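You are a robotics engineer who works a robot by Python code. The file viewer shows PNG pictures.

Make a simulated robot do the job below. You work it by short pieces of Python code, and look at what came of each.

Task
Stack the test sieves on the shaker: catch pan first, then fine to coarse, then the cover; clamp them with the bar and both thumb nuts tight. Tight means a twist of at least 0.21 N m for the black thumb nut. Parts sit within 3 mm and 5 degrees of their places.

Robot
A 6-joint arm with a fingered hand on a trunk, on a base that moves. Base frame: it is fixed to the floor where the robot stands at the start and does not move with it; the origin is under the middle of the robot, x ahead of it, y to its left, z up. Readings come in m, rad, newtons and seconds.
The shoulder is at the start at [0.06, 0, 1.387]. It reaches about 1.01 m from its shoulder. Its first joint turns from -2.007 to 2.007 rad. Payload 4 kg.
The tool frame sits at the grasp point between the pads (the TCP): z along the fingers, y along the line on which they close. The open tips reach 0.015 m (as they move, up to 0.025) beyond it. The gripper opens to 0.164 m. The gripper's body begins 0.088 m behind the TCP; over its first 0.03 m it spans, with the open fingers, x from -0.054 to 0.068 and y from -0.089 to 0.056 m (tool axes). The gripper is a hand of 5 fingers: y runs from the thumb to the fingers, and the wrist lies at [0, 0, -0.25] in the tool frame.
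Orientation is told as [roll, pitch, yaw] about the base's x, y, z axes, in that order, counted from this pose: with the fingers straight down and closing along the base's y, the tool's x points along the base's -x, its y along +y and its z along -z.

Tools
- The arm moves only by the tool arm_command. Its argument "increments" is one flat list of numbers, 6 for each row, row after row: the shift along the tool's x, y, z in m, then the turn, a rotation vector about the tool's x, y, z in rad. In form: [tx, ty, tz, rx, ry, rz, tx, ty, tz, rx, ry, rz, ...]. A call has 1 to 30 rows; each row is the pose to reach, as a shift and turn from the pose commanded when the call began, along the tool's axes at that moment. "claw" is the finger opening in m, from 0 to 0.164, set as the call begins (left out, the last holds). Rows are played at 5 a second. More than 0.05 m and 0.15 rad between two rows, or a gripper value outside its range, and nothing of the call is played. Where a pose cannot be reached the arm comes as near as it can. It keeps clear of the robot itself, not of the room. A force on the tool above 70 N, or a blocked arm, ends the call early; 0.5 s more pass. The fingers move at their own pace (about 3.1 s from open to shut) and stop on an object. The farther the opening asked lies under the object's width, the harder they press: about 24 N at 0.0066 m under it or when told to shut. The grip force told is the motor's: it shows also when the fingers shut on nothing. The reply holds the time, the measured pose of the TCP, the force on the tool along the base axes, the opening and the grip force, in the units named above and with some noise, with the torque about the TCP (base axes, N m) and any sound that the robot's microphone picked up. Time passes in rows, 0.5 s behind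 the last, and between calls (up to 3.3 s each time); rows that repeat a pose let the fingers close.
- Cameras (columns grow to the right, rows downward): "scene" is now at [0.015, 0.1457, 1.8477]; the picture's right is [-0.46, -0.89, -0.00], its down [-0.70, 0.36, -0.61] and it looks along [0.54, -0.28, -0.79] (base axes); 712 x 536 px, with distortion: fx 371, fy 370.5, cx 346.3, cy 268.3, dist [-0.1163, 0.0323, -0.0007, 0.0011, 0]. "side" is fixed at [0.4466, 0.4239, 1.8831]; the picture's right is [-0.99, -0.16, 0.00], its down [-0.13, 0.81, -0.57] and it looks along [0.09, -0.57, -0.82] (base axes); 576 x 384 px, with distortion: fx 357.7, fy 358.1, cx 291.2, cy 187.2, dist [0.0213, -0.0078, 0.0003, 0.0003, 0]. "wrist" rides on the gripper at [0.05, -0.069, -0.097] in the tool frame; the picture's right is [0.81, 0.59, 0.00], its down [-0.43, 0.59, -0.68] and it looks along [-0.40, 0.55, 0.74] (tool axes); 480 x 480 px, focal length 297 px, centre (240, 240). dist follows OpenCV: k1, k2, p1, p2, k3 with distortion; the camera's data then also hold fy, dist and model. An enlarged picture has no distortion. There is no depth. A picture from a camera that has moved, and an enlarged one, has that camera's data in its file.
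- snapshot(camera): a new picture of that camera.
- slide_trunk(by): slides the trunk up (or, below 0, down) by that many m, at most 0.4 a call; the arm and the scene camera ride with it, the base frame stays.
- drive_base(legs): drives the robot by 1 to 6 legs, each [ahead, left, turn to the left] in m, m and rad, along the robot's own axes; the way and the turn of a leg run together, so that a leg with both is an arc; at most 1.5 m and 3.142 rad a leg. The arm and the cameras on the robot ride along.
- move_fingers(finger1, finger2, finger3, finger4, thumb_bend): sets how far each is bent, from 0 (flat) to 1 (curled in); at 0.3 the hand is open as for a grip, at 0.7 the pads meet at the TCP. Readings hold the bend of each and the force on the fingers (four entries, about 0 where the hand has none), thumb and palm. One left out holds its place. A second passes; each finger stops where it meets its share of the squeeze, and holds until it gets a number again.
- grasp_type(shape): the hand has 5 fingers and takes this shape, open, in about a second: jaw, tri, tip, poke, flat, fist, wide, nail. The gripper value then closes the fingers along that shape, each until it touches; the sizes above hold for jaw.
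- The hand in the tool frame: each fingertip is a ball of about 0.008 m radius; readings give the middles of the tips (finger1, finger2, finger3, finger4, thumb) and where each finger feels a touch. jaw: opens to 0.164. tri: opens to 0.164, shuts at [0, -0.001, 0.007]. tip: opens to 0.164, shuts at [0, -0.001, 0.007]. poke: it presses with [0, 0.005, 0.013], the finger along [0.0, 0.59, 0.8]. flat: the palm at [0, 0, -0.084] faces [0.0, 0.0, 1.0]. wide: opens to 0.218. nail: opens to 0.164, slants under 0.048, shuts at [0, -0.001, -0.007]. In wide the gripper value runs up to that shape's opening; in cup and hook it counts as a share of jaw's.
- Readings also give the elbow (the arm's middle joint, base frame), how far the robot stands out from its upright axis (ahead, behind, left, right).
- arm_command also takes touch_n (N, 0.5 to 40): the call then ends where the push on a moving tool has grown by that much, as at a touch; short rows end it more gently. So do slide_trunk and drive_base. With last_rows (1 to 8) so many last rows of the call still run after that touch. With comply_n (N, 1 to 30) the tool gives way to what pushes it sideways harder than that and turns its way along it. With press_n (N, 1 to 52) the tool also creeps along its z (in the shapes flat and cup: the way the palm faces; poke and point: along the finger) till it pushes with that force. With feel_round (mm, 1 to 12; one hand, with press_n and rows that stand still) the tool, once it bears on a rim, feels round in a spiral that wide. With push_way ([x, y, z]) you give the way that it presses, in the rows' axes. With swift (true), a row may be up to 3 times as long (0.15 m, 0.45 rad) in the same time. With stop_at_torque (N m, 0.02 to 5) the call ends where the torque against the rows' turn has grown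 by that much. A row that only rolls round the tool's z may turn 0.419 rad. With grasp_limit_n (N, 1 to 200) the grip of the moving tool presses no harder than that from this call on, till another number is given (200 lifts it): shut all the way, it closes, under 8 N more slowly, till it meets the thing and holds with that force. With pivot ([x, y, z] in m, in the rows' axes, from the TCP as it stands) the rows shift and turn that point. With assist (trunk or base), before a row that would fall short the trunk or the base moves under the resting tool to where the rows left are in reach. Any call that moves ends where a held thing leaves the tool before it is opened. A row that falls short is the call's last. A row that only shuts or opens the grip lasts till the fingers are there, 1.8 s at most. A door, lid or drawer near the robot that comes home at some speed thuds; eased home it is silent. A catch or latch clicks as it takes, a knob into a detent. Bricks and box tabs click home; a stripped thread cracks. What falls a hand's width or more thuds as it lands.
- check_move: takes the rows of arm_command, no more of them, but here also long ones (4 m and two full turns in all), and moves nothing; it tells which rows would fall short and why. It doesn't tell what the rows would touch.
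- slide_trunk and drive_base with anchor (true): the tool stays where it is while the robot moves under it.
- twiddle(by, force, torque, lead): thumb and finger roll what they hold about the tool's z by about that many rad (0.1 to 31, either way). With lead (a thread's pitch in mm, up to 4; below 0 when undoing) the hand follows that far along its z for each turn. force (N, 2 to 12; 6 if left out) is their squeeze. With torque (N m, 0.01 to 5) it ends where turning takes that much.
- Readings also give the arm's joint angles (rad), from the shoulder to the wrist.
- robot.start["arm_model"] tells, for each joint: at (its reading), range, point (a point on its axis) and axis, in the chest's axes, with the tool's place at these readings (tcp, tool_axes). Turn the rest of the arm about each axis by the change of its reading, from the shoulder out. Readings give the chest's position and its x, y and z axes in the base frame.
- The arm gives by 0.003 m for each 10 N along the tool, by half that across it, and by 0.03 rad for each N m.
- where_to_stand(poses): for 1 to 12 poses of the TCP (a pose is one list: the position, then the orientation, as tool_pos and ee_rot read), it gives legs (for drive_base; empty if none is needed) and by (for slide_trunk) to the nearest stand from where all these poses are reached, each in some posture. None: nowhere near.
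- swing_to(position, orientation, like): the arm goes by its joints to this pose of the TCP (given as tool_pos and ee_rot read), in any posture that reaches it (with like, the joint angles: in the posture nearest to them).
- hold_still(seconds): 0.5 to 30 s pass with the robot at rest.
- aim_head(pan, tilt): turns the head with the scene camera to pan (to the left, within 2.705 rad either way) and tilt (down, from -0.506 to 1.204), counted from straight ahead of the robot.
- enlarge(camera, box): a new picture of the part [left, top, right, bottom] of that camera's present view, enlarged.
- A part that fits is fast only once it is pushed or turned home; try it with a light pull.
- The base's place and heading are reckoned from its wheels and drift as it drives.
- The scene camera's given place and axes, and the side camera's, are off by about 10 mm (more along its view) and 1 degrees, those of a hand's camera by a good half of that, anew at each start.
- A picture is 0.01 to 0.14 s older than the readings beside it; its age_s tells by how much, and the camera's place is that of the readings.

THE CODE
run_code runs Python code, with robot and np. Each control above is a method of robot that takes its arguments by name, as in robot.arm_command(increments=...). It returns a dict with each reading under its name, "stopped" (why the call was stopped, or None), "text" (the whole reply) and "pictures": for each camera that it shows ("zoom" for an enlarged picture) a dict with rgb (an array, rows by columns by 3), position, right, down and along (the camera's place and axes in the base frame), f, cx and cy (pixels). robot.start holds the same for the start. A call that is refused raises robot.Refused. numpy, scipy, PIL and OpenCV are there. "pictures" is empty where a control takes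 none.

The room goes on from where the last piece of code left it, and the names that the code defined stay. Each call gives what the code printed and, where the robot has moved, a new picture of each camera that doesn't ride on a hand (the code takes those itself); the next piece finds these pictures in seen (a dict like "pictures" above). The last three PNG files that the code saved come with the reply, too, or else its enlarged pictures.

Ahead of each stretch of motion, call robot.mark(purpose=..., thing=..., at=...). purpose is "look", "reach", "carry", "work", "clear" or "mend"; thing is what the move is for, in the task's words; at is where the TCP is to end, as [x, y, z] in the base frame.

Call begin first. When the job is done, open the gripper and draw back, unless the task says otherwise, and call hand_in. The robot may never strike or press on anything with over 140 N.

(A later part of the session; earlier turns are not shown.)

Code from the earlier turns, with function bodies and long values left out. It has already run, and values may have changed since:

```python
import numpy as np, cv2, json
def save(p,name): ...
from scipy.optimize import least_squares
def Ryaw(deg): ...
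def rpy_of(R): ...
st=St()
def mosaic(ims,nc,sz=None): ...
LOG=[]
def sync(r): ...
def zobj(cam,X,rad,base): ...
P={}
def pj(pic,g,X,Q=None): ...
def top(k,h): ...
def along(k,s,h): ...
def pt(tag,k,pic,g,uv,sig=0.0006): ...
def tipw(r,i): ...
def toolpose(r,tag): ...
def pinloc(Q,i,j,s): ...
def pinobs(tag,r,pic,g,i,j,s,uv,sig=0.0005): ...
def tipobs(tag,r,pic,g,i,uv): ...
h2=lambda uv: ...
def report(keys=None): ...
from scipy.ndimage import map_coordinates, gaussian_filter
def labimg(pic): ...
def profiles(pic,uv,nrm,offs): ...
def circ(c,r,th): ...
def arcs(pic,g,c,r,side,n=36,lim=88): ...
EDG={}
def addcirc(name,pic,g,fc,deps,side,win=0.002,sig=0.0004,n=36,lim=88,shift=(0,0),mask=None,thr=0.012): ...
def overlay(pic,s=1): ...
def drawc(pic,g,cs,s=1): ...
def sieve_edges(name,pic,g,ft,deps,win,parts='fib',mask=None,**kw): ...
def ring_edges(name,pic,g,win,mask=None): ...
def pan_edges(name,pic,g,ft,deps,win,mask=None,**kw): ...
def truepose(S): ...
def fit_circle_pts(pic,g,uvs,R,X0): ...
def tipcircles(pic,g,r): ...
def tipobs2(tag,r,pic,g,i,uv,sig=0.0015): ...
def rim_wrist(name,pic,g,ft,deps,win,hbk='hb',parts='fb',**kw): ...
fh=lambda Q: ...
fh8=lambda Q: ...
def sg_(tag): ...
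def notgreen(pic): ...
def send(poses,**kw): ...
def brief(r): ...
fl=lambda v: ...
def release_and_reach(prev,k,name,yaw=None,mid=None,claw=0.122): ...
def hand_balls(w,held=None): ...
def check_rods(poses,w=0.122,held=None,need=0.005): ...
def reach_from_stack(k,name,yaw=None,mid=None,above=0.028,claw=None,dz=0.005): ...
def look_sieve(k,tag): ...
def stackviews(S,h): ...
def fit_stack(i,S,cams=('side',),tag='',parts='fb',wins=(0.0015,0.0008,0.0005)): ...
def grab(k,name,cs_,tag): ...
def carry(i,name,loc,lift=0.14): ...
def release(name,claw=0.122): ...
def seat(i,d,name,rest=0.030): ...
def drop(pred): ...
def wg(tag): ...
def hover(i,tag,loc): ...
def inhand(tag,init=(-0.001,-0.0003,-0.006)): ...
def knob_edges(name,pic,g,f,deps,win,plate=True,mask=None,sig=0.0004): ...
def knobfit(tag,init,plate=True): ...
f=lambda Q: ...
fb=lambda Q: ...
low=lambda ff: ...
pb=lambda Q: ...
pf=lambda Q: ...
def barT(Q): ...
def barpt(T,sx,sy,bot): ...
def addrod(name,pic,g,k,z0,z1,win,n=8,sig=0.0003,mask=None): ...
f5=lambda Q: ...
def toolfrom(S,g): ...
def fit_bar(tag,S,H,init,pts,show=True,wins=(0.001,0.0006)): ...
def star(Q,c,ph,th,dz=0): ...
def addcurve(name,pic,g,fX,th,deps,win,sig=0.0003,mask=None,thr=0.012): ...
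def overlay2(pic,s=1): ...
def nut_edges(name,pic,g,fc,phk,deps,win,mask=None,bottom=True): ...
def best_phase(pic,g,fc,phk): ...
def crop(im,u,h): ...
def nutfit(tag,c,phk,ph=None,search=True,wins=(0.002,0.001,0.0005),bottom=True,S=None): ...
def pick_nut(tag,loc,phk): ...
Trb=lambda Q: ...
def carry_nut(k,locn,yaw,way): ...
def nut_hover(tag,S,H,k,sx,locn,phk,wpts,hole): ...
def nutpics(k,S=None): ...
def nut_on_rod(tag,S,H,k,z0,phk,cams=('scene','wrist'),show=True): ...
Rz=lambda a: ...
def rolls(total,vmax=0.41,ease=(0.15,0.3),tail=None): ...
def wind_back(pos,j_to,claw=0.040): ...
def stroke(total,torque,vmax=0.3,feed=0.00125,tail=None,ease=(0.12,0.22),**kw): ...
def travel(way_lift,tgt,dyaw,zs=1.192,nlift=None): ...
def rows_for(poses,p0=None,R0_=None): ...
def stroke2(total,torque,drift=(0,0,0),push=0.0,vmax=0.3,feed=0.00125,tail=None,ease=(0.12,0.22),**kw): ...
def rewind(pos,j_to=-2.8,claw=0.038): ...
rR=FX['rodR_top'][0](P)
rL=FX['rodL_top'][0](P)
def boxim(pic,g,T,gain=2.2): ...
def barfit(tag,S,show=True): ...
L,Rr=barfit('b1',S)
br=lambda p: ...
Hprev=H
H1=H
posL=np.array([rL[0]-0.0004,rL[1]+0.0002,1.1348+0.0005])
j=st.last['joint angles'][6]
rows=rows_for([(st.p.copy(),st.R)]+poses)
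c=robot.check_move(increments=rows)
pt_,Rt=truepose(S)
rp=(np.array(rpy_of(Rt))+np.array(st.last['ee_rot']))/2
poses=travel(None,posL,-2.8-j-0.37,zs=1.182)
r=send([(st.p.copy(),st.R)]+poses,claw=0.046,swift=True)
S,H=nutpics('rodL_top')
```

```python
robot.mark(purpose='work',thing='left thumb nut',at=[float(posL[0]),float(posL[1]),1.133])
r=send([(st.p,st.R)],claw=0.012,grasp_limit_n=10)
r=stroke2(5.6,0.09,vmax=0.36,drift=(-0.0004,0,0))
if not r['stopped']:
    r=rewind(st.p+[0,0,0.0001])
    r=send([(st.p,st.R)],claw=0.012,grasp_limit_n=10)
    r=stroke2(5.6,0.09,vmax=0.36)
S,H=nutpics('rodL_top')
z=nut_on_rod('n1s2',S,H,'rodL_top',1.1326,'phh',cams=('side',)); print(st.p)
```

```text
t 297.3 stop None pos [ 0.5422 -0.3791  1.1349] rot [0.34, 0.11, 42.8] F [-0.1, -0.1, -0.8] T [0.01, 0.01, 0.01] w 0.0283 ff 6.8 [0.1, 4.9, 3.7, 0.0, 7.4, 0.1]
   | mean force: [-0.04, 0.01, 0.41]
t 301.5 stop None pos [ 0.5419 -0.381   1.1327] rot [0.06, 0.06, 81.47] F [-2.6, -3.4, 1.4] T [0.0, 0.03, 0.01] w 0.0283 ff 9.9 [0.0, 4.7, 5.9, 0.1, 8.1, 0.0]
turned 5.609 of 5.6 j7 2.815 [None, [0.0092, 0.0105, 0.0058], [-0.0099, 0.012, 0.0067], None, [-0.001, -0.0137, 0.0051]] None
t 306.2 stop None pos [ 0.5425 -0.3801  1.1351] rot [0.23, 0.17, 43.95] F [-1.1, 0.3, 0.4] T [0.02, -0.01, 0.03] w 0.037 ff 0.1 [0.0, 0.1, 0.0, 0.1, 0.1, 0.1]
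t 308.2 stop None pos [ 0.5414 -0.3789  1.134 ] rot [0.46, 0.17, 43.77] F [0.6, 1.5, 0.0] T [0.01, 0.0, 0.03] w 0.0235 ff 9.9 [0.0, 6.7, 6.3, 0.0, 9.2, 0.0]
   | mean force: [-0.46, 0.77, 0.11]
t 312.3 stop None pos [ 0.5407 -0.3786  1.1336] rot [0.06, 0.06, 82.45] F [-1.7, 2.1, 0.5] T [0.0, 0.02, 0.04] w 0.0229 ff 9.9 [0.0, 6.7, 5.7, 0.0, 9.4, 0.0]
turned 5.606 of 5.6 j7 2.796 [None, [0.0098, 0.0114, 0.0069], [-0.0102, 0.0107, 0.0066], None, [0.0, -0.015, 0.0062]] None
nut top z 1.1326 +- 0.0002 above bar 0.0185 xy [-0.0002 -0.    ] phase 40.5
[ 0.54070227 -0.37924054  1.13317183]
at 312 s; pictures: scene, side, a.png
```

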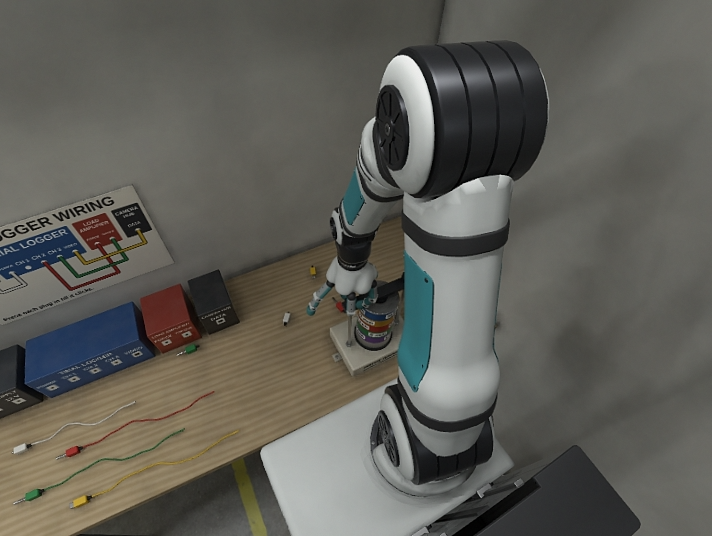

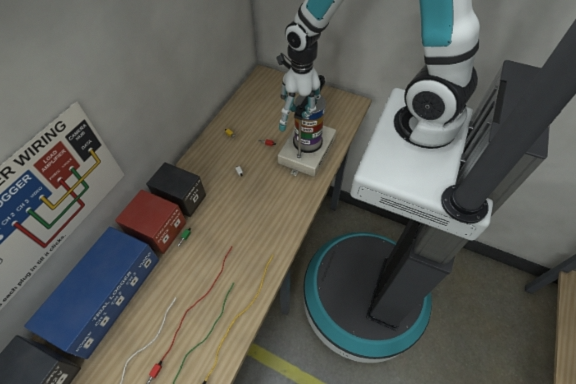

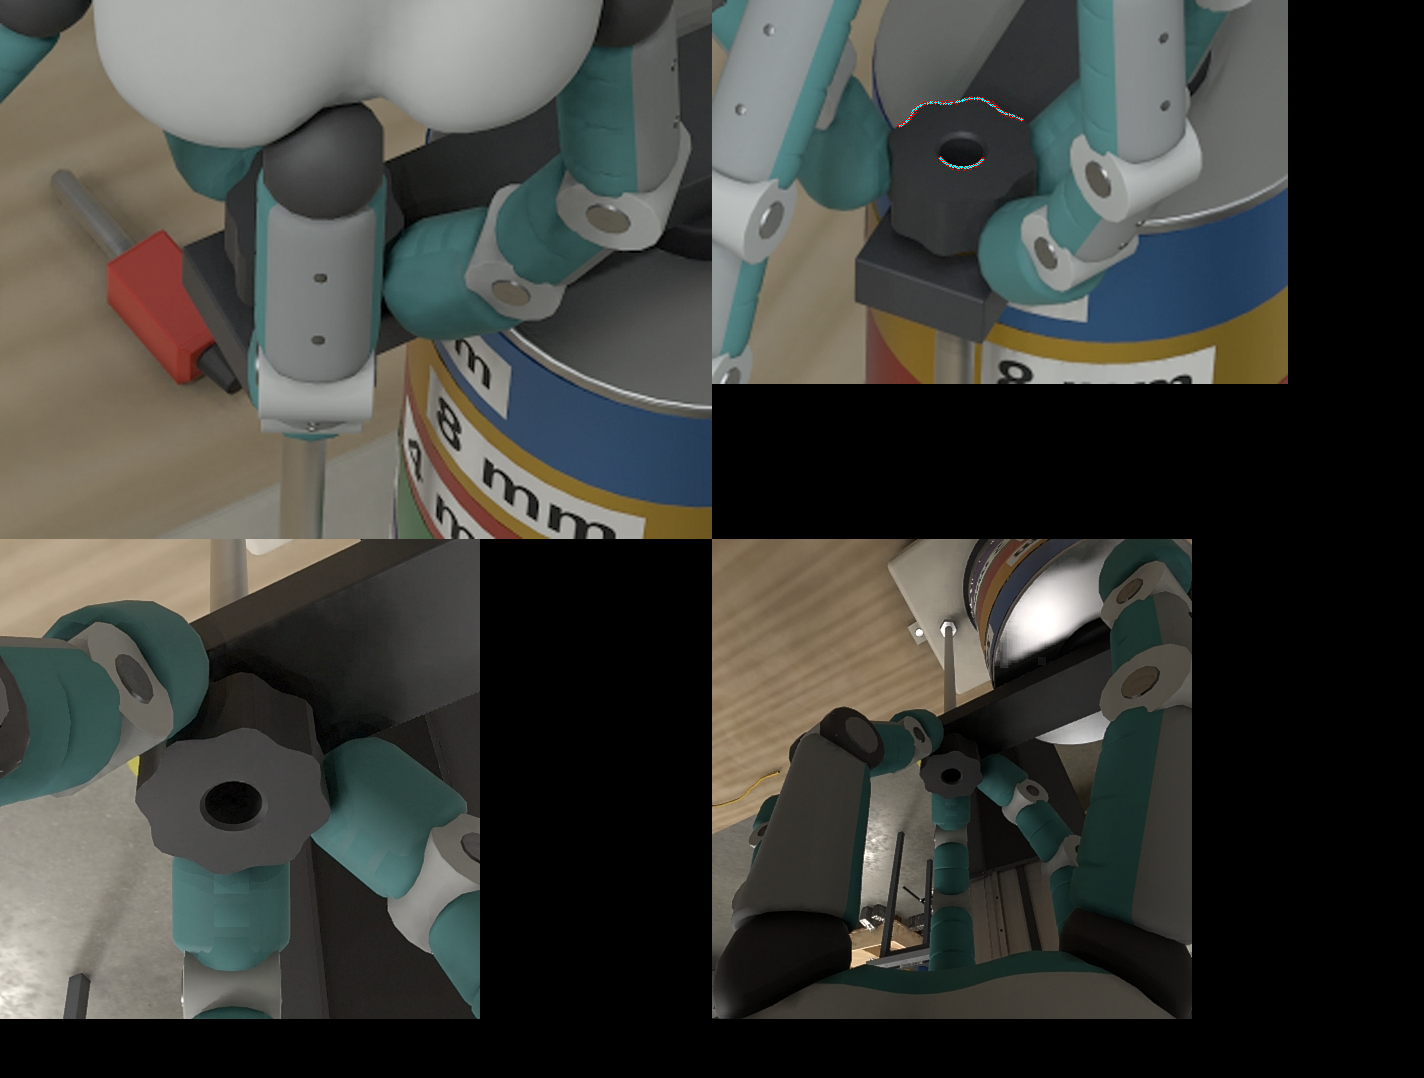

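```python
robot.mark(purpose='work',thing='left thumb nut',at=[float(st.p[0]),float(st.p[1]),1.1325])
r=rewind(st.p+[0,0,-0.0001])
r=send([(st.p,st.R)],claw=0.005,grasp_limit_n=20)
r=stroke2(5.6,0.14,vmax=0.2,ease=(0.1,))
print(r['text'][:330])
S,H=nutpics('rodL_top')
z=nut_on_rod('n1s3',S,H,'rodL_top',1.1318,'phh',cams=('side',)); print(st.p)
```

```text
t 317.1 stop None pos [ 0.5404 -0.3785  1.1334] rot [0.17, 0.4, 43.49] F [-0.2, -0.3, -0.5] T [0.01, -0.02, 0.0] w 0.0357 ff 0.1 [0.0, 0.0, 0.0, 0.0, 0.0, 0.0]
t 318.5 stop None pos [ 0.5424 -0.3791  1.1316] rot [0.29, 0.46, 43.32] F [-0.4, -0.3, -0.5] T [0.0, 0.0, 0.0] w 0.0228 ff 13.9 [0.1, 10.3, 7.8, 0.0, 15.8, 0.0]
   | mean force: [0.39, 0.02, 0.53]
t 324.1 stop stopped in row 22: the torque grew by the amount asked; the commanded pose is now the measured one pos [ 0.5429 -0.3809  1.1302] rot [0.0, -0.57, 165.87] F [1.4, -0.7, -1.3] T [0.02, 0.03, 0.11] w 0.0229 ff 20.0 [0.1, 9.0, 14.3, 0.1, 19.3, 0.0]
turned 4.139 of 5.6 j7 1.346 [None, [0.0094, 0.0093, 0.0059], [-0.0103, 0.0115, 0.0058], None, [-0.0006, -0.0139, 0.0071]] None
time: 324.1
tool_pos: [0.5429, -0.3809, 1.1302]
ee_rot: [0.0, -0.01, 2.895]
wrist_force: [1.4, -0.7, -1.3]
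ft_torque: [0.02, 0.03, 0.11]
gripper_width: 0.0229
finger_force: 20.0
shape: tip
bend: [0.27, 0.65, 0.64, 0.27, 0.65]
finger forces: [0.1, 9.0, 14.3, 0.1, 19.3, 0.0]
fingertips: [[0.0897, -0.0295, 0.0056], [0.0117, 0.0134,
nut top z 1.1318 +- 0.0002 above bar 0.0178 xy [-0.0001 -0.    ] phase 40.5
[ 0.54070227 -0.37924054  1.1322484 ]
at 324 s; pictures: scene, side, a.png
```

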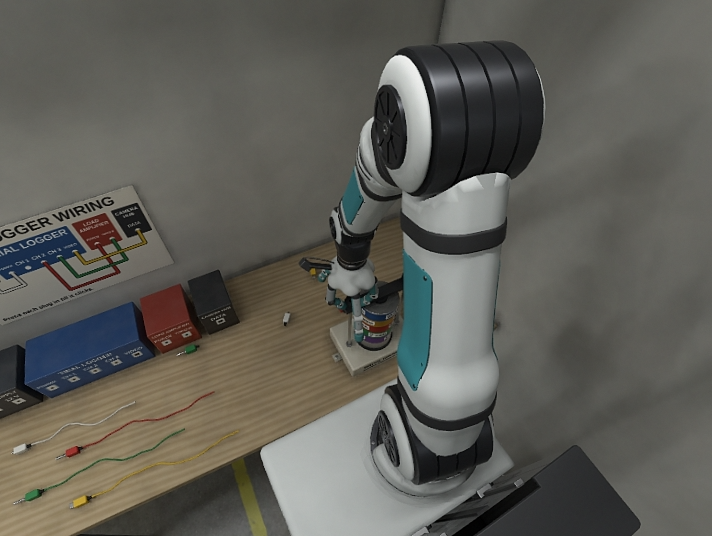

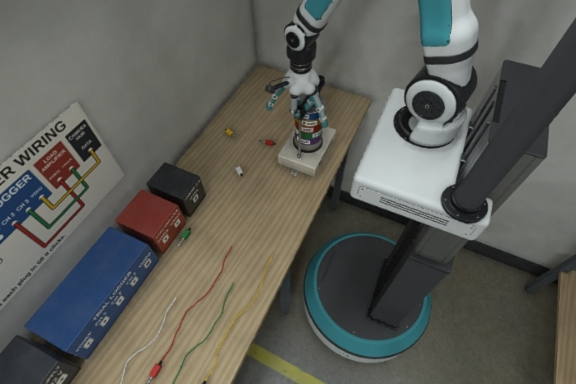

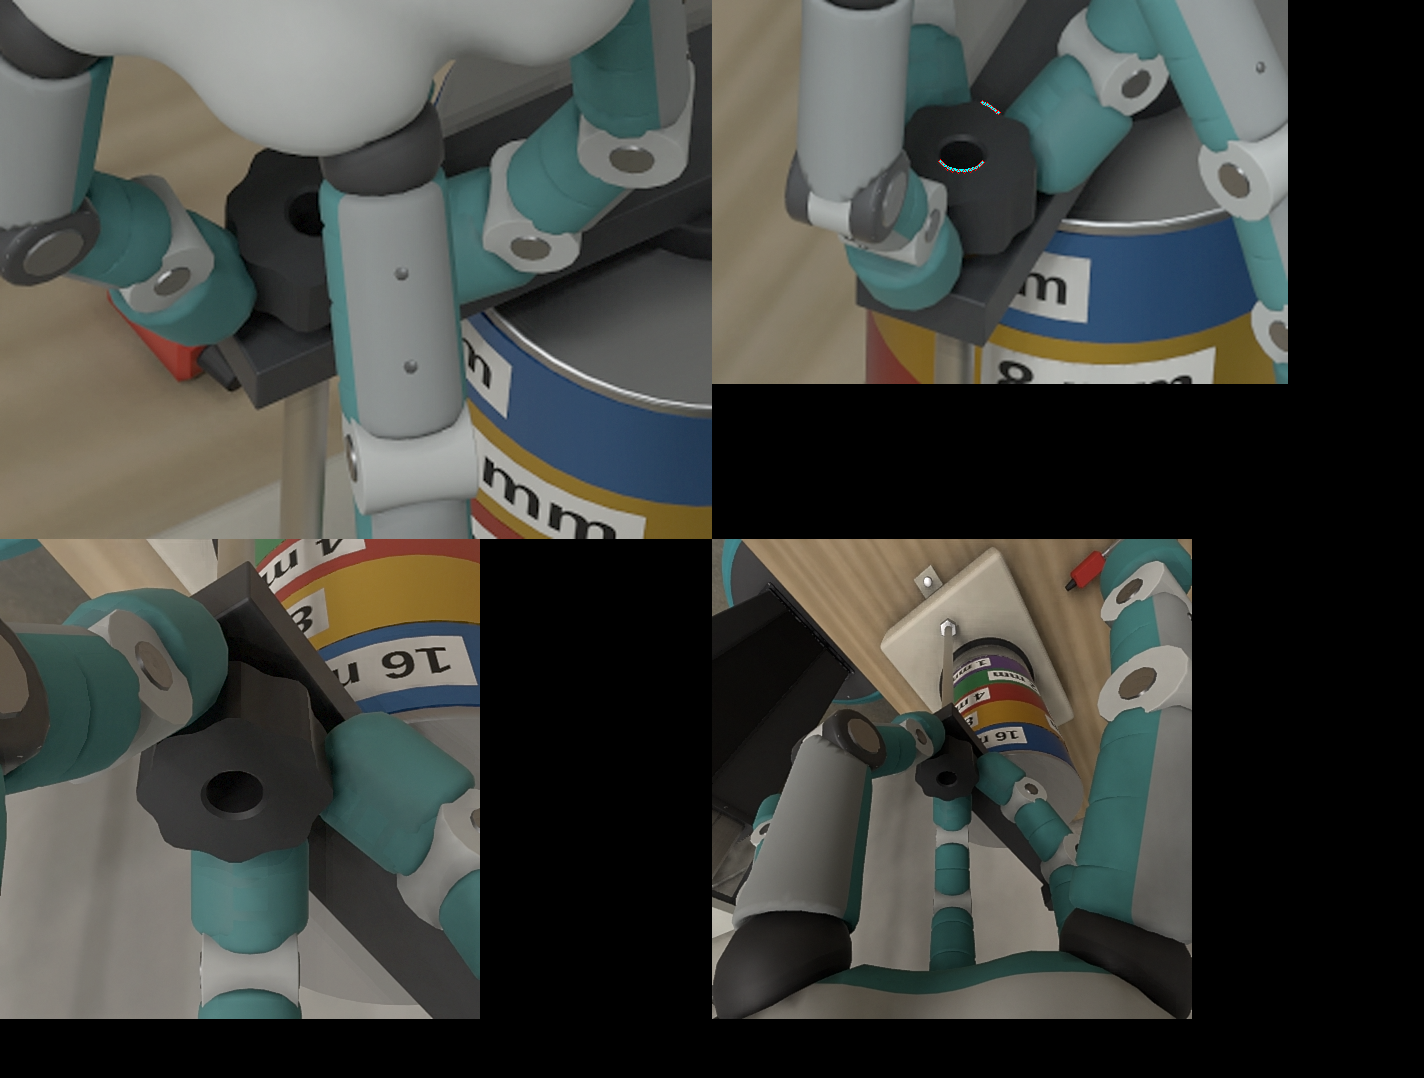

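```python
robot.mark(purpose='work',thing='left thumb nut',at=[float(x) for x in st.p])
Hprev=H
r=stroke2(0.9,0.21,vmax=0.035,ease=(0.03,),grasp_limit_n=30)
print(r['text'][:520])
S,H=nutpics('rodL_top')
save(mosaic([br(Hprev['wrist']),br(H['wrist']),br(Hprev['side']),br(H['side'])],2),'a.png')
```

```text
t 331.4 stop None pos [ 0.5417 -0.3813  1.1304] rot [0.34, 0.06, 114.48] F [-0.6, -3.9, 0.4] T [0.01, -0.02, 0.28] w 0.0236 ff 23.9 [0.0, 8.8, 19.1, 0.0, 23.4, 0.0]
turned 0.902 of 0.9 j7 2.248 [None, [0.0086, 0.0097, 0.006], [-0.0101, 0.0132, 0.0057], None, [-0.0005, -0.0139, 0.0061]] None
time: 331.4
tool_pos: [0.5417, -0.3813, 1.1304]
ee_rot: [0.006, 0.001, 1.998]
wrist_force: [-0.6, -3.9, 0.4]
ft_torque: [0.01, -0.02, 0.28]
gripper_width: 0.0236
finger_force: 23.9
shape: tip
bend: [0.27, 0.65, 0.64, 0.27, 0.65]
finger forces: [0.0, 8.8, 19.1, 0.0, 23.4, 0.0]
fingertips: [[0.0897, -0.0295, 0.0056], [0.0111, 0.015, 0.0064], [-0.0116, 0.0167, 0.0062], [-0.0889, -0.0287, 0.0044], [0.0001, -0.0177, 0.0061]]
touch: [-, [0.0086, 0.0097, 0.006], [-0.0101, 0.0132, 0.0057], -, [-0.0005, -0.0139, 0.0061]]
jo
at 331 s; pictures: scene, side, a.png
```

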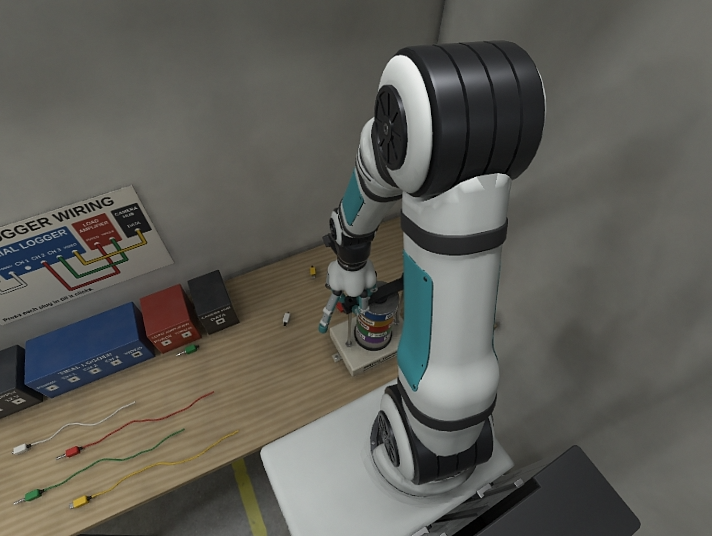

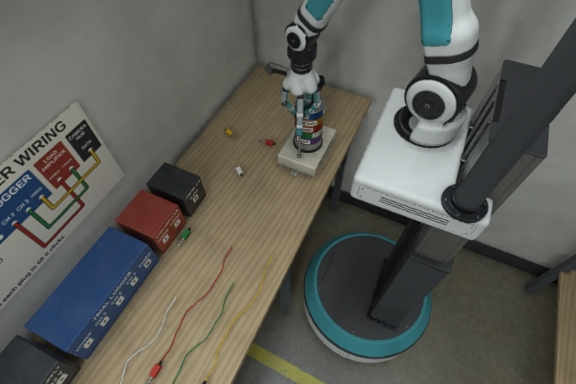

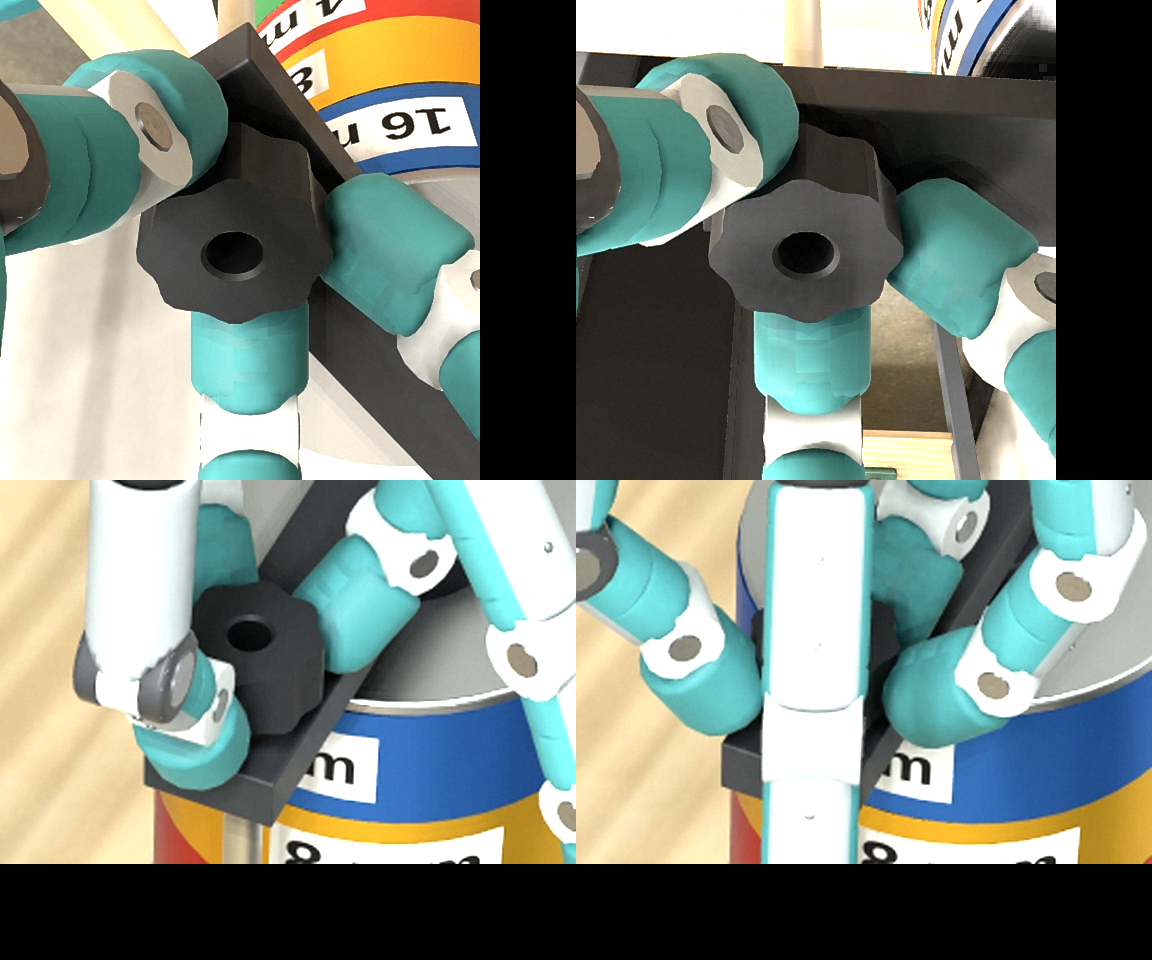

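```python
print(st.last['text'][-700:]); print([ (r_['time'],[l for l in r_['text'].split('\n') if 'sound' in l.lower() or 'hear' in l.lower() or 'crack' in l.lower()]) for r_ in LOG[-14:]])
HRn={cam:zobj(cam,rR+[0,0,0.008],0.035,S) for cam in ['scene','side']}
def edges_cols(pic,cols,rng):
    g=np.asarray(pic['rgb']).astype(float); g=g[...,0]+g[...,1]; out=[]
    for c in cols:
        pr=gaussian_filter(g[:,c-1:c+2].mean(1),0.8); dd=np.gradient(pr); y=np.argmax(dd[rng[0]:rng[1]])+rng[0]
        out.append(round(float(y+0.5*(dd[y-1]-dd[y+1])/(dd[y-1]-2*dd[y]+dd[y+1])),1))
    return out
Ls=[('t264',EDG['n1x','side','h'][0]),('t276',L['side']),('t312',EDG['n1s2','side','h'][0]),('t324',EDG['n1s3','side','h'][0]),('now',H['side'])]
for t,pic in Ls:
    ref=pj(pic,'c_side',barpt(Trb,1,-1,1)(P))[0]
    c=[int(round(ref[0]))+k for k in (14,22,30)]
    print(t,ref.round(1),np.round(np.array(edges_cols(pic,c,(int(ref[1])-8,int(ref[1])+25)))-ref[1],1))
for t,pic in [('s5',EDG['n2s5','side','h'][0]),('s6',EDG['n2s6','side','h'][0]),('s7',EDG['n2s7','side','h'][0]),('t290',H1['side']),('now',HRn['side'])]:
    g=np.asarray(pic['rgb']).astype(float).mean(2); out=[]
    for row in (300,320,340):
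        pr=gaussian_filter(g[row-1:row+2].mean(0),0.8); dd=np.gradient(pr); x0=np.argmin(dd[50:170])+50
        out.append(round(float(x0+0.5*(dd[x0-1]-dd[x0+1])/(dd[x0-1]-2*dd[x0]+dd[x0+1])),1))
    print(t,out)
save(mosaic([br(p) for _,p in Ls[1:]]+[br(H1['side']),br(HRn['side'])],2),'a.png')
```

```text
4, 0.0]
fingertips: [[0.0897, -0.0295, 0.0056], [0.0111, 0.015, 0.0064], [-0.0116, 0.0167, 0.0062], [-0.0889, -0.0287, 0.0044], [0.0001, -0.0177, 0.0061]]
touch: [-, [0.0086, 0.0097, 0.006], [-0.0101, 0.0132, 0.0057], -, [-0.0005, -0.0139, 0.0061]]
joint angles: [0.215, 0.267, 0.0, 2.374, -0.01, 0.503, 2.248]
elbow: [0.3401, -0.2743, 1.718]
joints allow a turn about the tool's z of: [0.698, -5.236]
trunk travel left (down, up): [-0.915, 0.075]
robot x, y, heading: [0.1642, -0.2003, -0.259]
stands out: [0.529, 0.331, 0.318, 0.314]
chest position: [0.1658, -0.2001, 1.3873]
chest axes: [[0.9664, -0.2572, -0.0012], [0.2572, 0.9664, 0.0001], [0.0011, -0.0004, 1.0]]
head pan, tilt: [-0.478, 0.909]
[(284.3, []), (288.1, []), (289.7, []), (291.1, []), (296.0, []), (297.3, []), (301.5, []), (306.2, []), (308.2, []), (312.3, []), (317.1, []), (318.5, []), (324.1, []), (331.4, [])]
t264 [144.5 267.5] [ 9.9 13.2 15.6]
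t276 [144.5 267.5] [ 9.8 13.2 15.7]
t312 [143.9 298.3] [ 8.4 10.9 13.9]
t324 [143.9 298.3] [10.8 14.2 16.7]
now [143.9 298.3] [12.2 14.7 17.1]
s5 [120.8, 107.6, 94.4]
s6 [120.7, 107.5, 94.3]
s7 [120.7, 107.4, 94.0]
t290 [120.7, 107.4, 94.0]
now [166.1, 167.8, 171.1]
at 331 s; pictures: a.png
```

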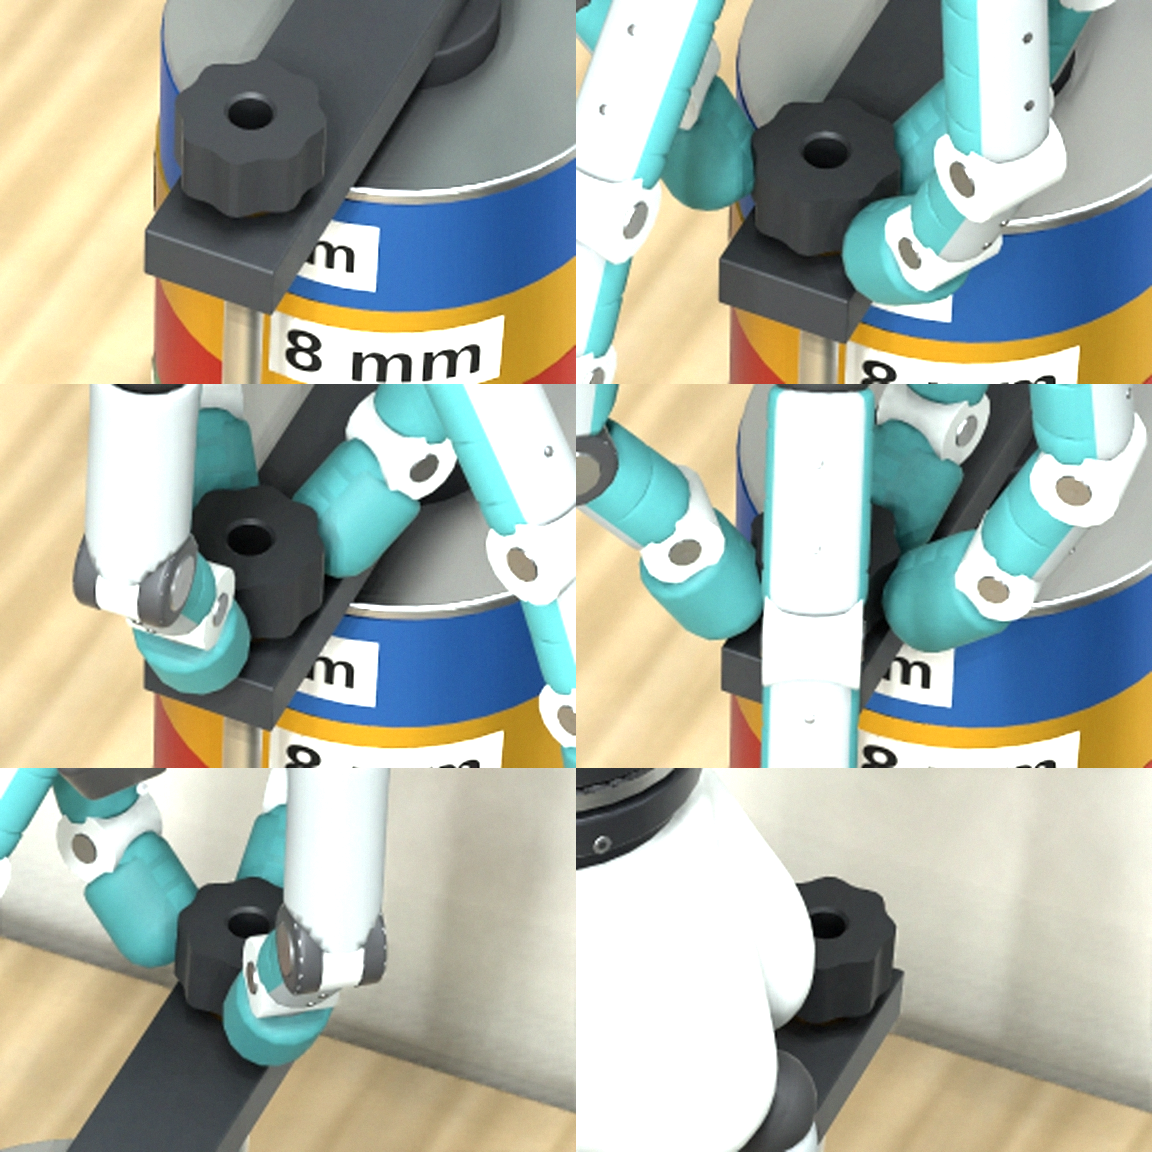

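```python
robot.mark(purpose='work',thing='left thumb nut',at=[float(x) for x in st.p])
H2=H
r=stroke2(0.24,0.07,vmax=0.03,ease=(0.02,))
print(r['text'][:520])
S,H=nutpics('rodL_top')
print(np.round(np.array(edges_cols(H['side'],[158,166,174],(290,323)))-298.3,1))
save(mosaic([br(H2['wrist']),br(H['wrist']),br(H2['scene']),br(H['scene'])],2),'a.png')
```

```text
t 333.6 stop None pos [ 0.5442 -0.3767  1.1319] rot [0.52, -0.11, 100.67] F [8.5, 9.1, 0.5] T [0.01, 0.01, 0.19] w 0.0226 ff 23.7 [0.1, 21.7, 21.4, 0.0, 15.2, 0.1]
turned 0.239 of 0.24 j7 2.487 [None, [0.0119, 0.0123, 0.0068], [-0.0127, 0.0012, 0.0003], None, [-0.0003, -0.0106, 0.0059]] None
time: 333.6
tool_pos: [0.5442, -0.3767, 1.1319]
ee_rot: [0.009, -0.002, 1.757]
wrist_force: [8.5, 9.1, 0.5]
ft_torque: [0.01, 0.01, 0.19]
gripper_width: 0.0226
finger_force: 23.7
shape: tip
bend: [0.27, 0.63, 0.71, 0.27, 0.65]
finger forces: [0.1, 21.7, 21.4, 0.0, 15.2, 0.1]
fingertips: [[0.0897, -0.0295, 0.0056], [0.0159, 0.0155, 0.0068], [-0.0165, 0.0012, 0.0008], [-0.0889, -0.0287, 0.0044], [-0.0005, -0.0159, 0.0059]]
touch: [-, [0.0119, 0.0123, 0.0068], [-0.0127, 0.0012, 0.0003], -, [-0.0003, -0.0106, 0.0059]]

[16.2 14.9 17. ]
at 334 s; pictures: scene, side, a.png
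```

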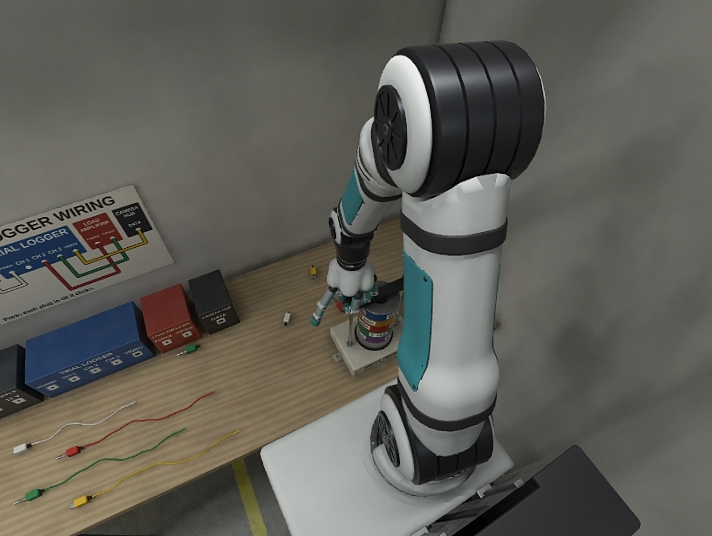

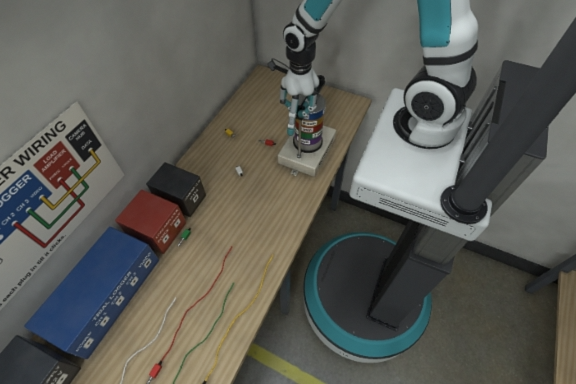

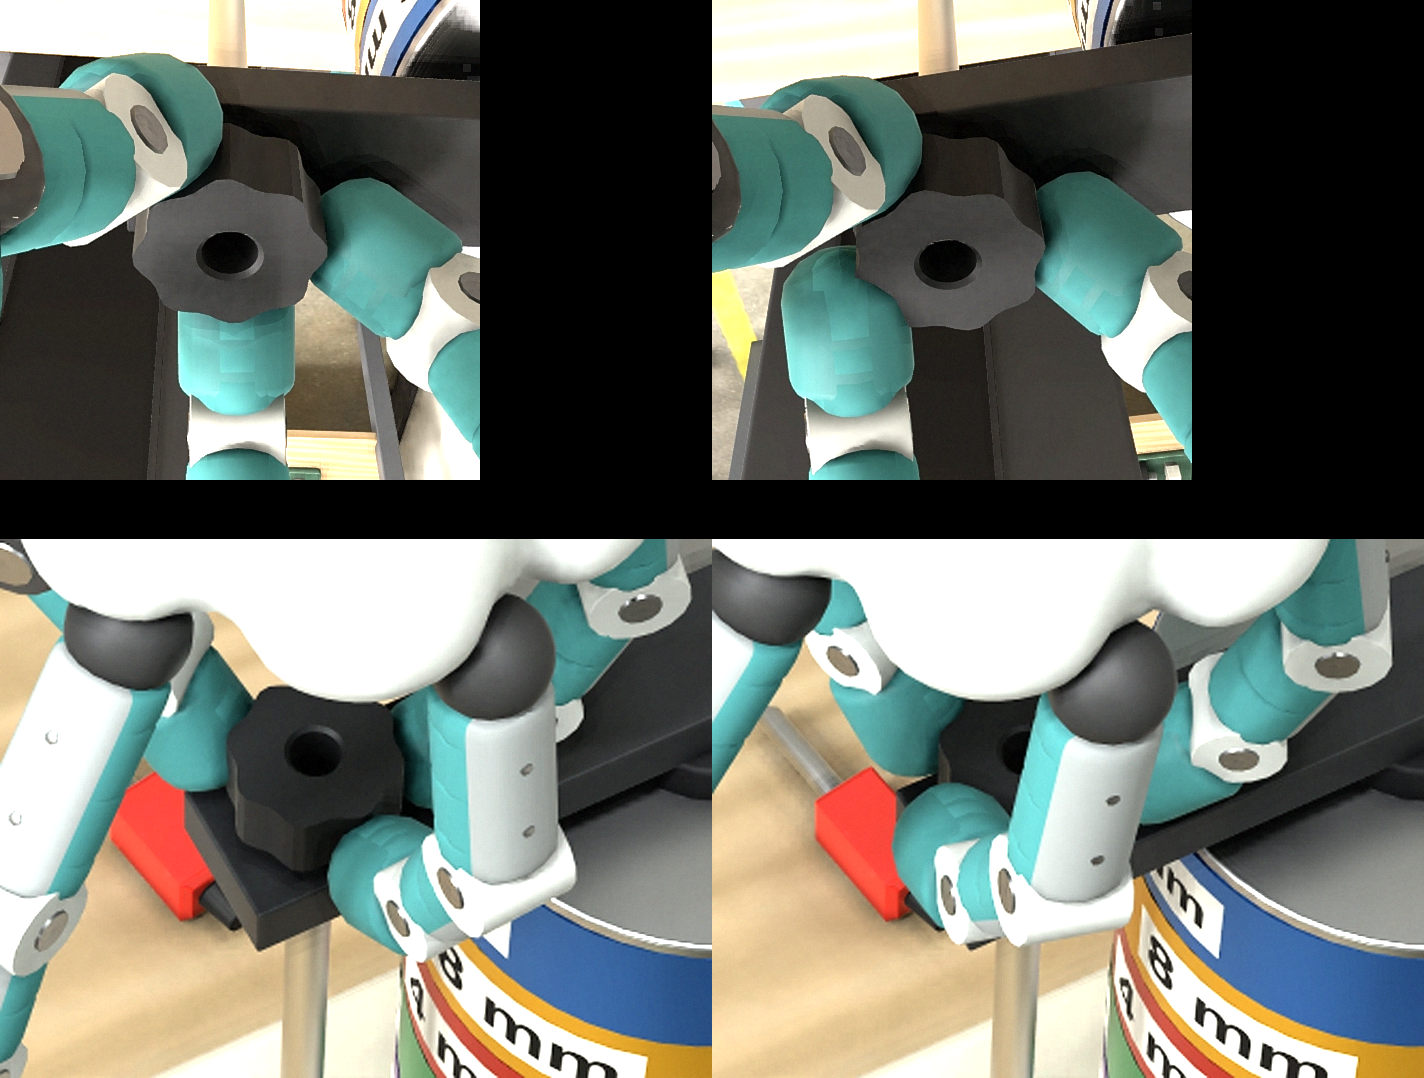

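```python
robot.mark(purpose='clear',thing='left thumb nut',at=[float(x) for x in st.p])
H3=H
r=send([(st.p,st.R)],claw=0.046)
print(r['fingertips'],r['touch'])
S,H=nutpics('rodL_top')
```

```text
t 336.4 stop None pos [ 0.5454 -0.3758  1.1322] rot [0.57, -0.11, 100.38] F [0.2, 0.7, 0.2] T [0.0, -0.01, 0.01] w 0.0477 ff 0.0 [0.0, 0.0, 0.0, 0.1, 0.1, 0.0]
   | mean force: [0.94, 0.08, 0.31]
Traceback (most recent call last):
  File "code109", line 4, in <module>
    print(r['fingertips'],r['touch'])
                          ~^^^^^^^^^
KeyError: 'touch'
at 336 s; pictures: scene, side
```

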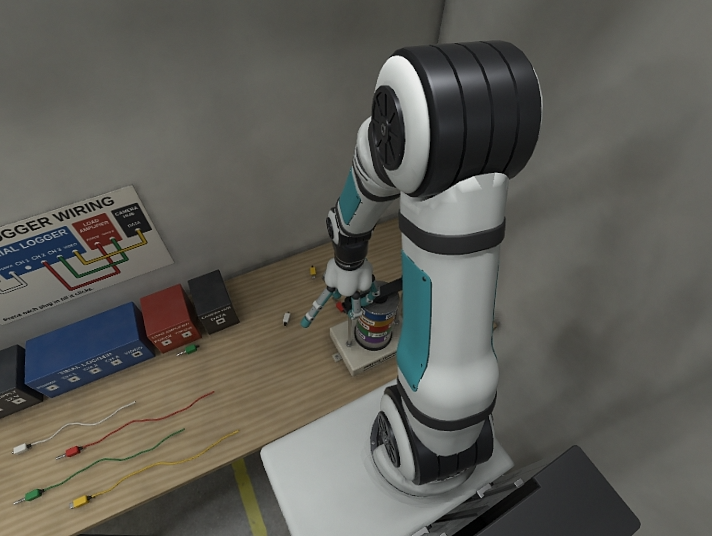

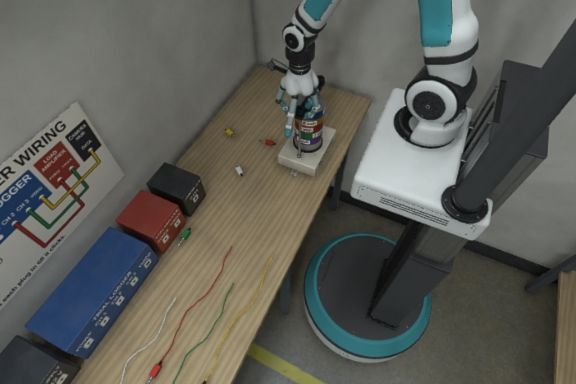

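```python
S,H=nutpics('rodL_top'); print(truepose(S)[0],np.degrees(rpy_of(truepose(S)[1])),st.p,np.degrees(rpy_of(st.R)))
save(mosaic([br(Hprev['side']),br(H['side']),br(Hprev['scene']),br(H['scene']),br(H3['wrist']),br(H['wrist'])],2),'a.png')
```

```text
[ 0.54679254 -0.37567691  1.13083468] [  0.52156304  -0.23381589 100.42214701] [ 0.54070227 -0.37924054  1.13202161] [  0.           0.         101.31551447]
at 336 s; pictures: a.png
```

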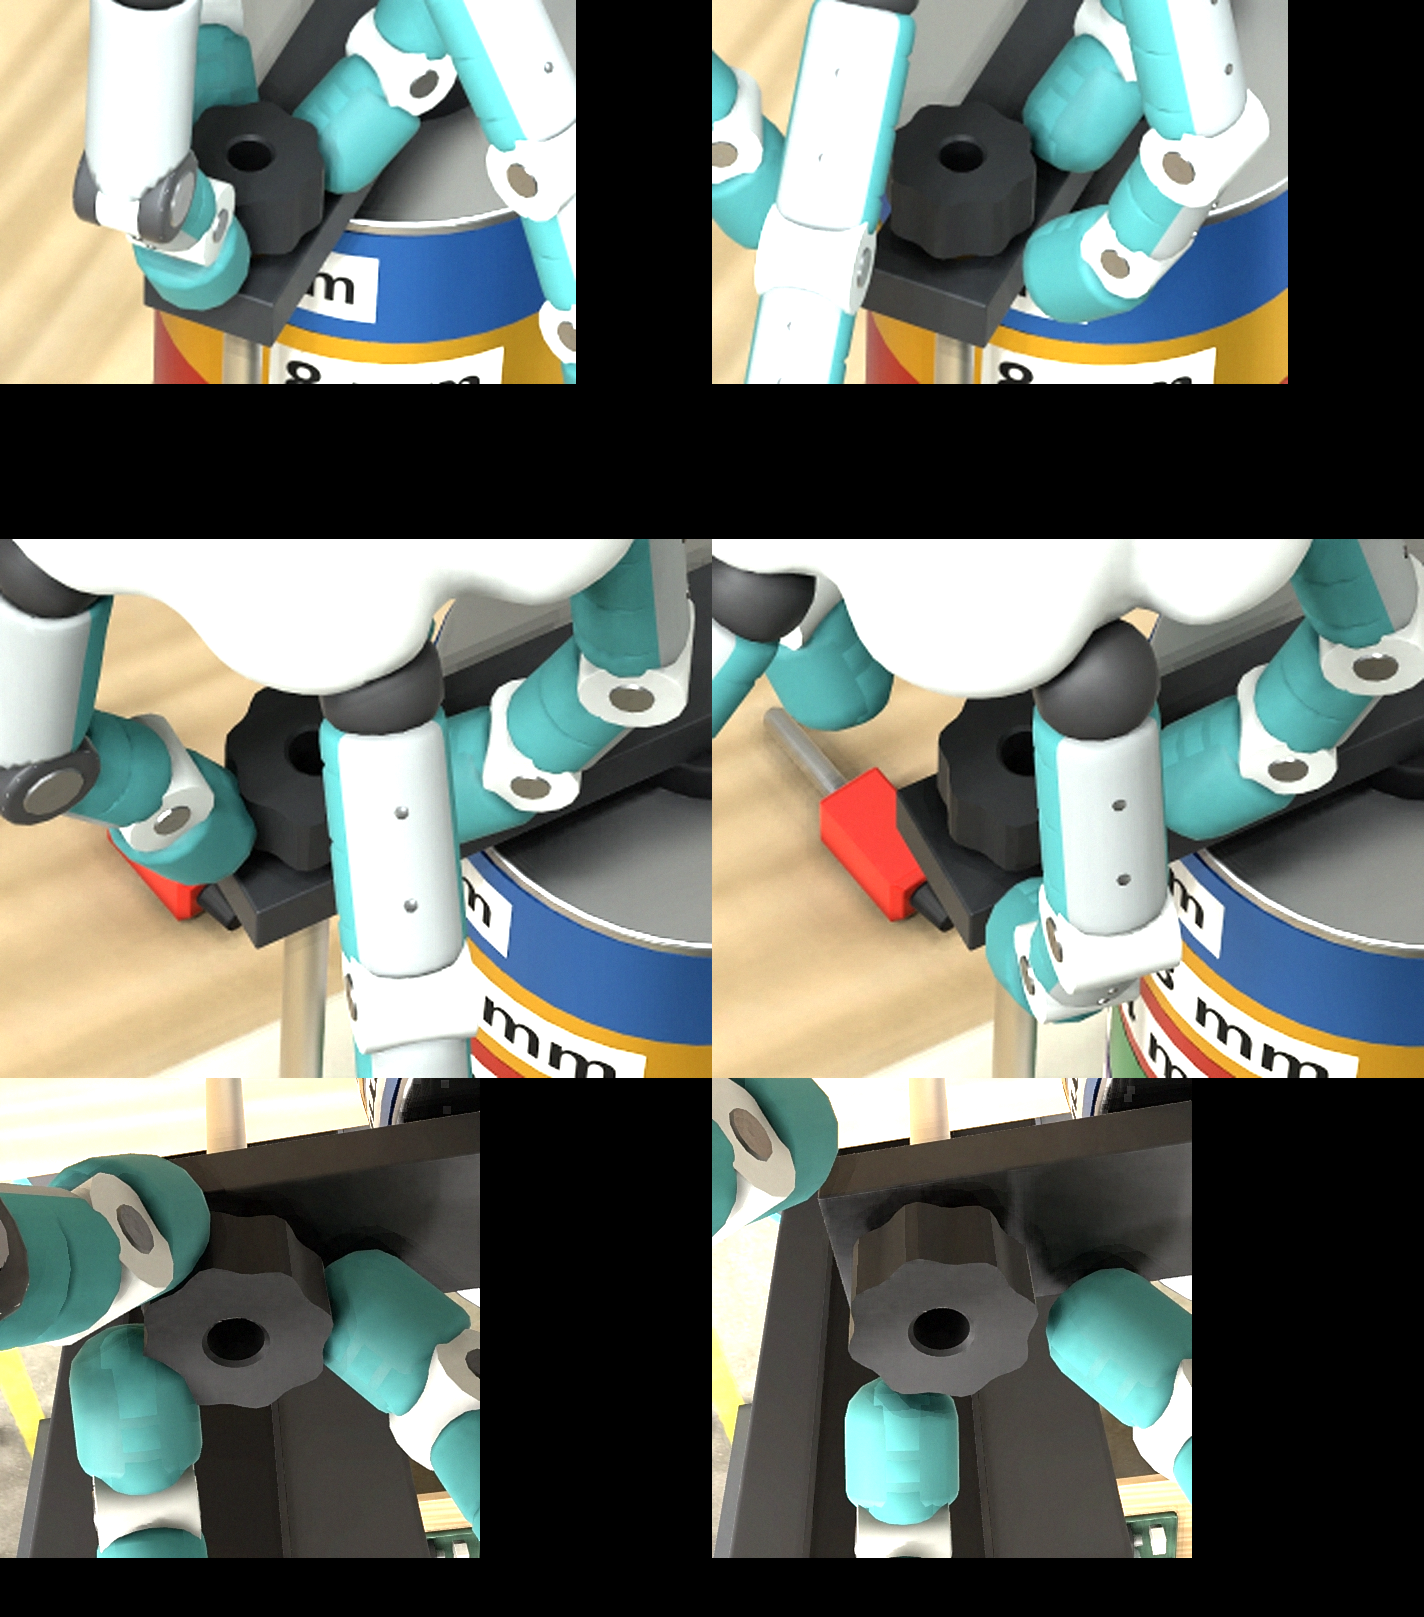

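```python
def shift(a,b,box):
    x0,y0,x1,y1=box
    f=lambda p:(lambda g:gaussian_filter(g,0.9)-gaussian_filter(g,4))(np.asarray(p['rgb']).astype(float).mean(2))
    A,B=f(a),f(b); yy,xx=np.mgrid[y0:y1,x0:x1]; t=A[y0:y1,x0:x1].ravel()
    res=least_squares(lambda q:q[2]*map_coordinates(B,[yy+q[1],xx+q[0]],order=3).ravel()-t,[0,0,1],diff_step=None,x_scale=1)
    return res.x.round(2)
hb=(226,136,276,174)
print('t312->t324',shift(EDG['n1s2','side','h'][0],Hprev['side'],hb),' (4.14 rad)')
print('t324->now',shift(Hprev['side'],H['side'],hb))
print('label',shift(Hprev['side'],H['side'],(290,350,480,380)),'bar corner',shift(Hprev['side'],H['side'],(250,322,290,352)))
for r_ in LOG[-6:]: print(r_['time'],r_['tool_pos'],r_['robot x, y, heading'],r_['chest position'],r_['joint angles'])
print(r['text'])
cr=lambda p:cv2.resize(br(p)[90:270,170:340],None,fx=4,fy=4,interpolation=cv2.INTER_CUBIC)
save(mosaic([cr(Hprev['side']),cr(H['side'])],2),'a.png'); _=robot.snapshot(camera='side')
```

```text
t312->t324 [0.11 2.81 1.04]  (4.14 rad)
t324->now [-0.19  0.42  1.03]
label [0.2  0.9  1.05] bar corner [0.53 1.13 0.97]
317.1 [0.5404, -0.3785, 1.1334] [0.1642, -0.2003, -0.259] [0.1654, -0.1995, 1.3877] [0.215, 0.262, 0.0, 2.374, -0.009, 0.511, -2.798]
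318.5 [0.5424, -0.3791, 1.1316] [0.1643, -0.2003, -0.259] [0.1657, -0.1996, 1.3877] [0.215, 0.264, 0.0, 2.374, -0.01, 0.508, -2.793]
324.1 [0.5429, -0.3809, 1.1302] [0.1643, -0.2003, -0.259] [0.1671, -0.2005, 1.3876] [0.216, 0.271, 0.0, 2.367, -0.003, 0.513, 1.346]
331.4 [0.5417, -0.3813, 1.1304] [0.1642, -0.2003, -0.259] [0.1658, -0.2001, 1.3873] [0.215, 0.267, 0.0, 2.374, -0.01, 0.503, 2.248]
333.6 [0.5442, -0.3767, 1.1319] [0.1643, -0.2002, -0.259] [0.1681, -0.1968, 1.3872] [0.213, 0.267, 0.0, 2.37, -0.005, 0.511, 2.487]
336.4 [0.5454, -0.3758, 1.1322] [0.1642, -0.2003, -0.259] [0.1668, -0.1996, 1.3878] [0.202, 0.271, 0.0, 2.365, -0.007, 0.515, 2.503]
time: 336.4
tool_pos: [0.5454, -0.3758, 1.1322]
ee_rot: [0.01, -0.002, 1.752]
wrist_force: [0.2, 0.7, 0.2]
mean force: [0.94, 0.08, 0.31]
ft_torque: [0.0, -0.01, 0.01]
gripper_width: 0.0477
finger_force: 0.0
shape: tip
bend: [0.0, 0.59, 0.59, 0.02, 0.58]
finger forces: [0.0, 0.0, 0.0, 0.1, 0.1, 0.0]
fingertips: [[0.1105, -0.0367, -0.009], [0.0185, 0.0251, 0.0057], [-0.0196, 0.0241, 0.0063], [-0.111, -0.0366, -0.0091], [0.0005, -0.0313, 0.0064]]
joint angles: [0.202, 0.271, 0.0, 2.365, -0.007, 0.515, 2.503]
elbow: [0.3415, -0.2735, 1.7182]
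joints allow a turn about the tool's z of: [0.524, -5.411]
trunk travel left (down, up): [-0.915, 0.075]
robot x, y, heading: [0.1642, -0.2003, -0.259]
stands out: [0.53, 0.331, 0.318, 0.314]
chest position: [0.1668, -0.1996, 1.3878]
chest axes: [[0.9664, -0.2572, -0.001], [0.2572, 0.9664, -0.0006], [0.0011, 0.0003, 1.0]]
head pan, tilt: [-0.478, 0.909]
at 336 s; pictures: a.png
```

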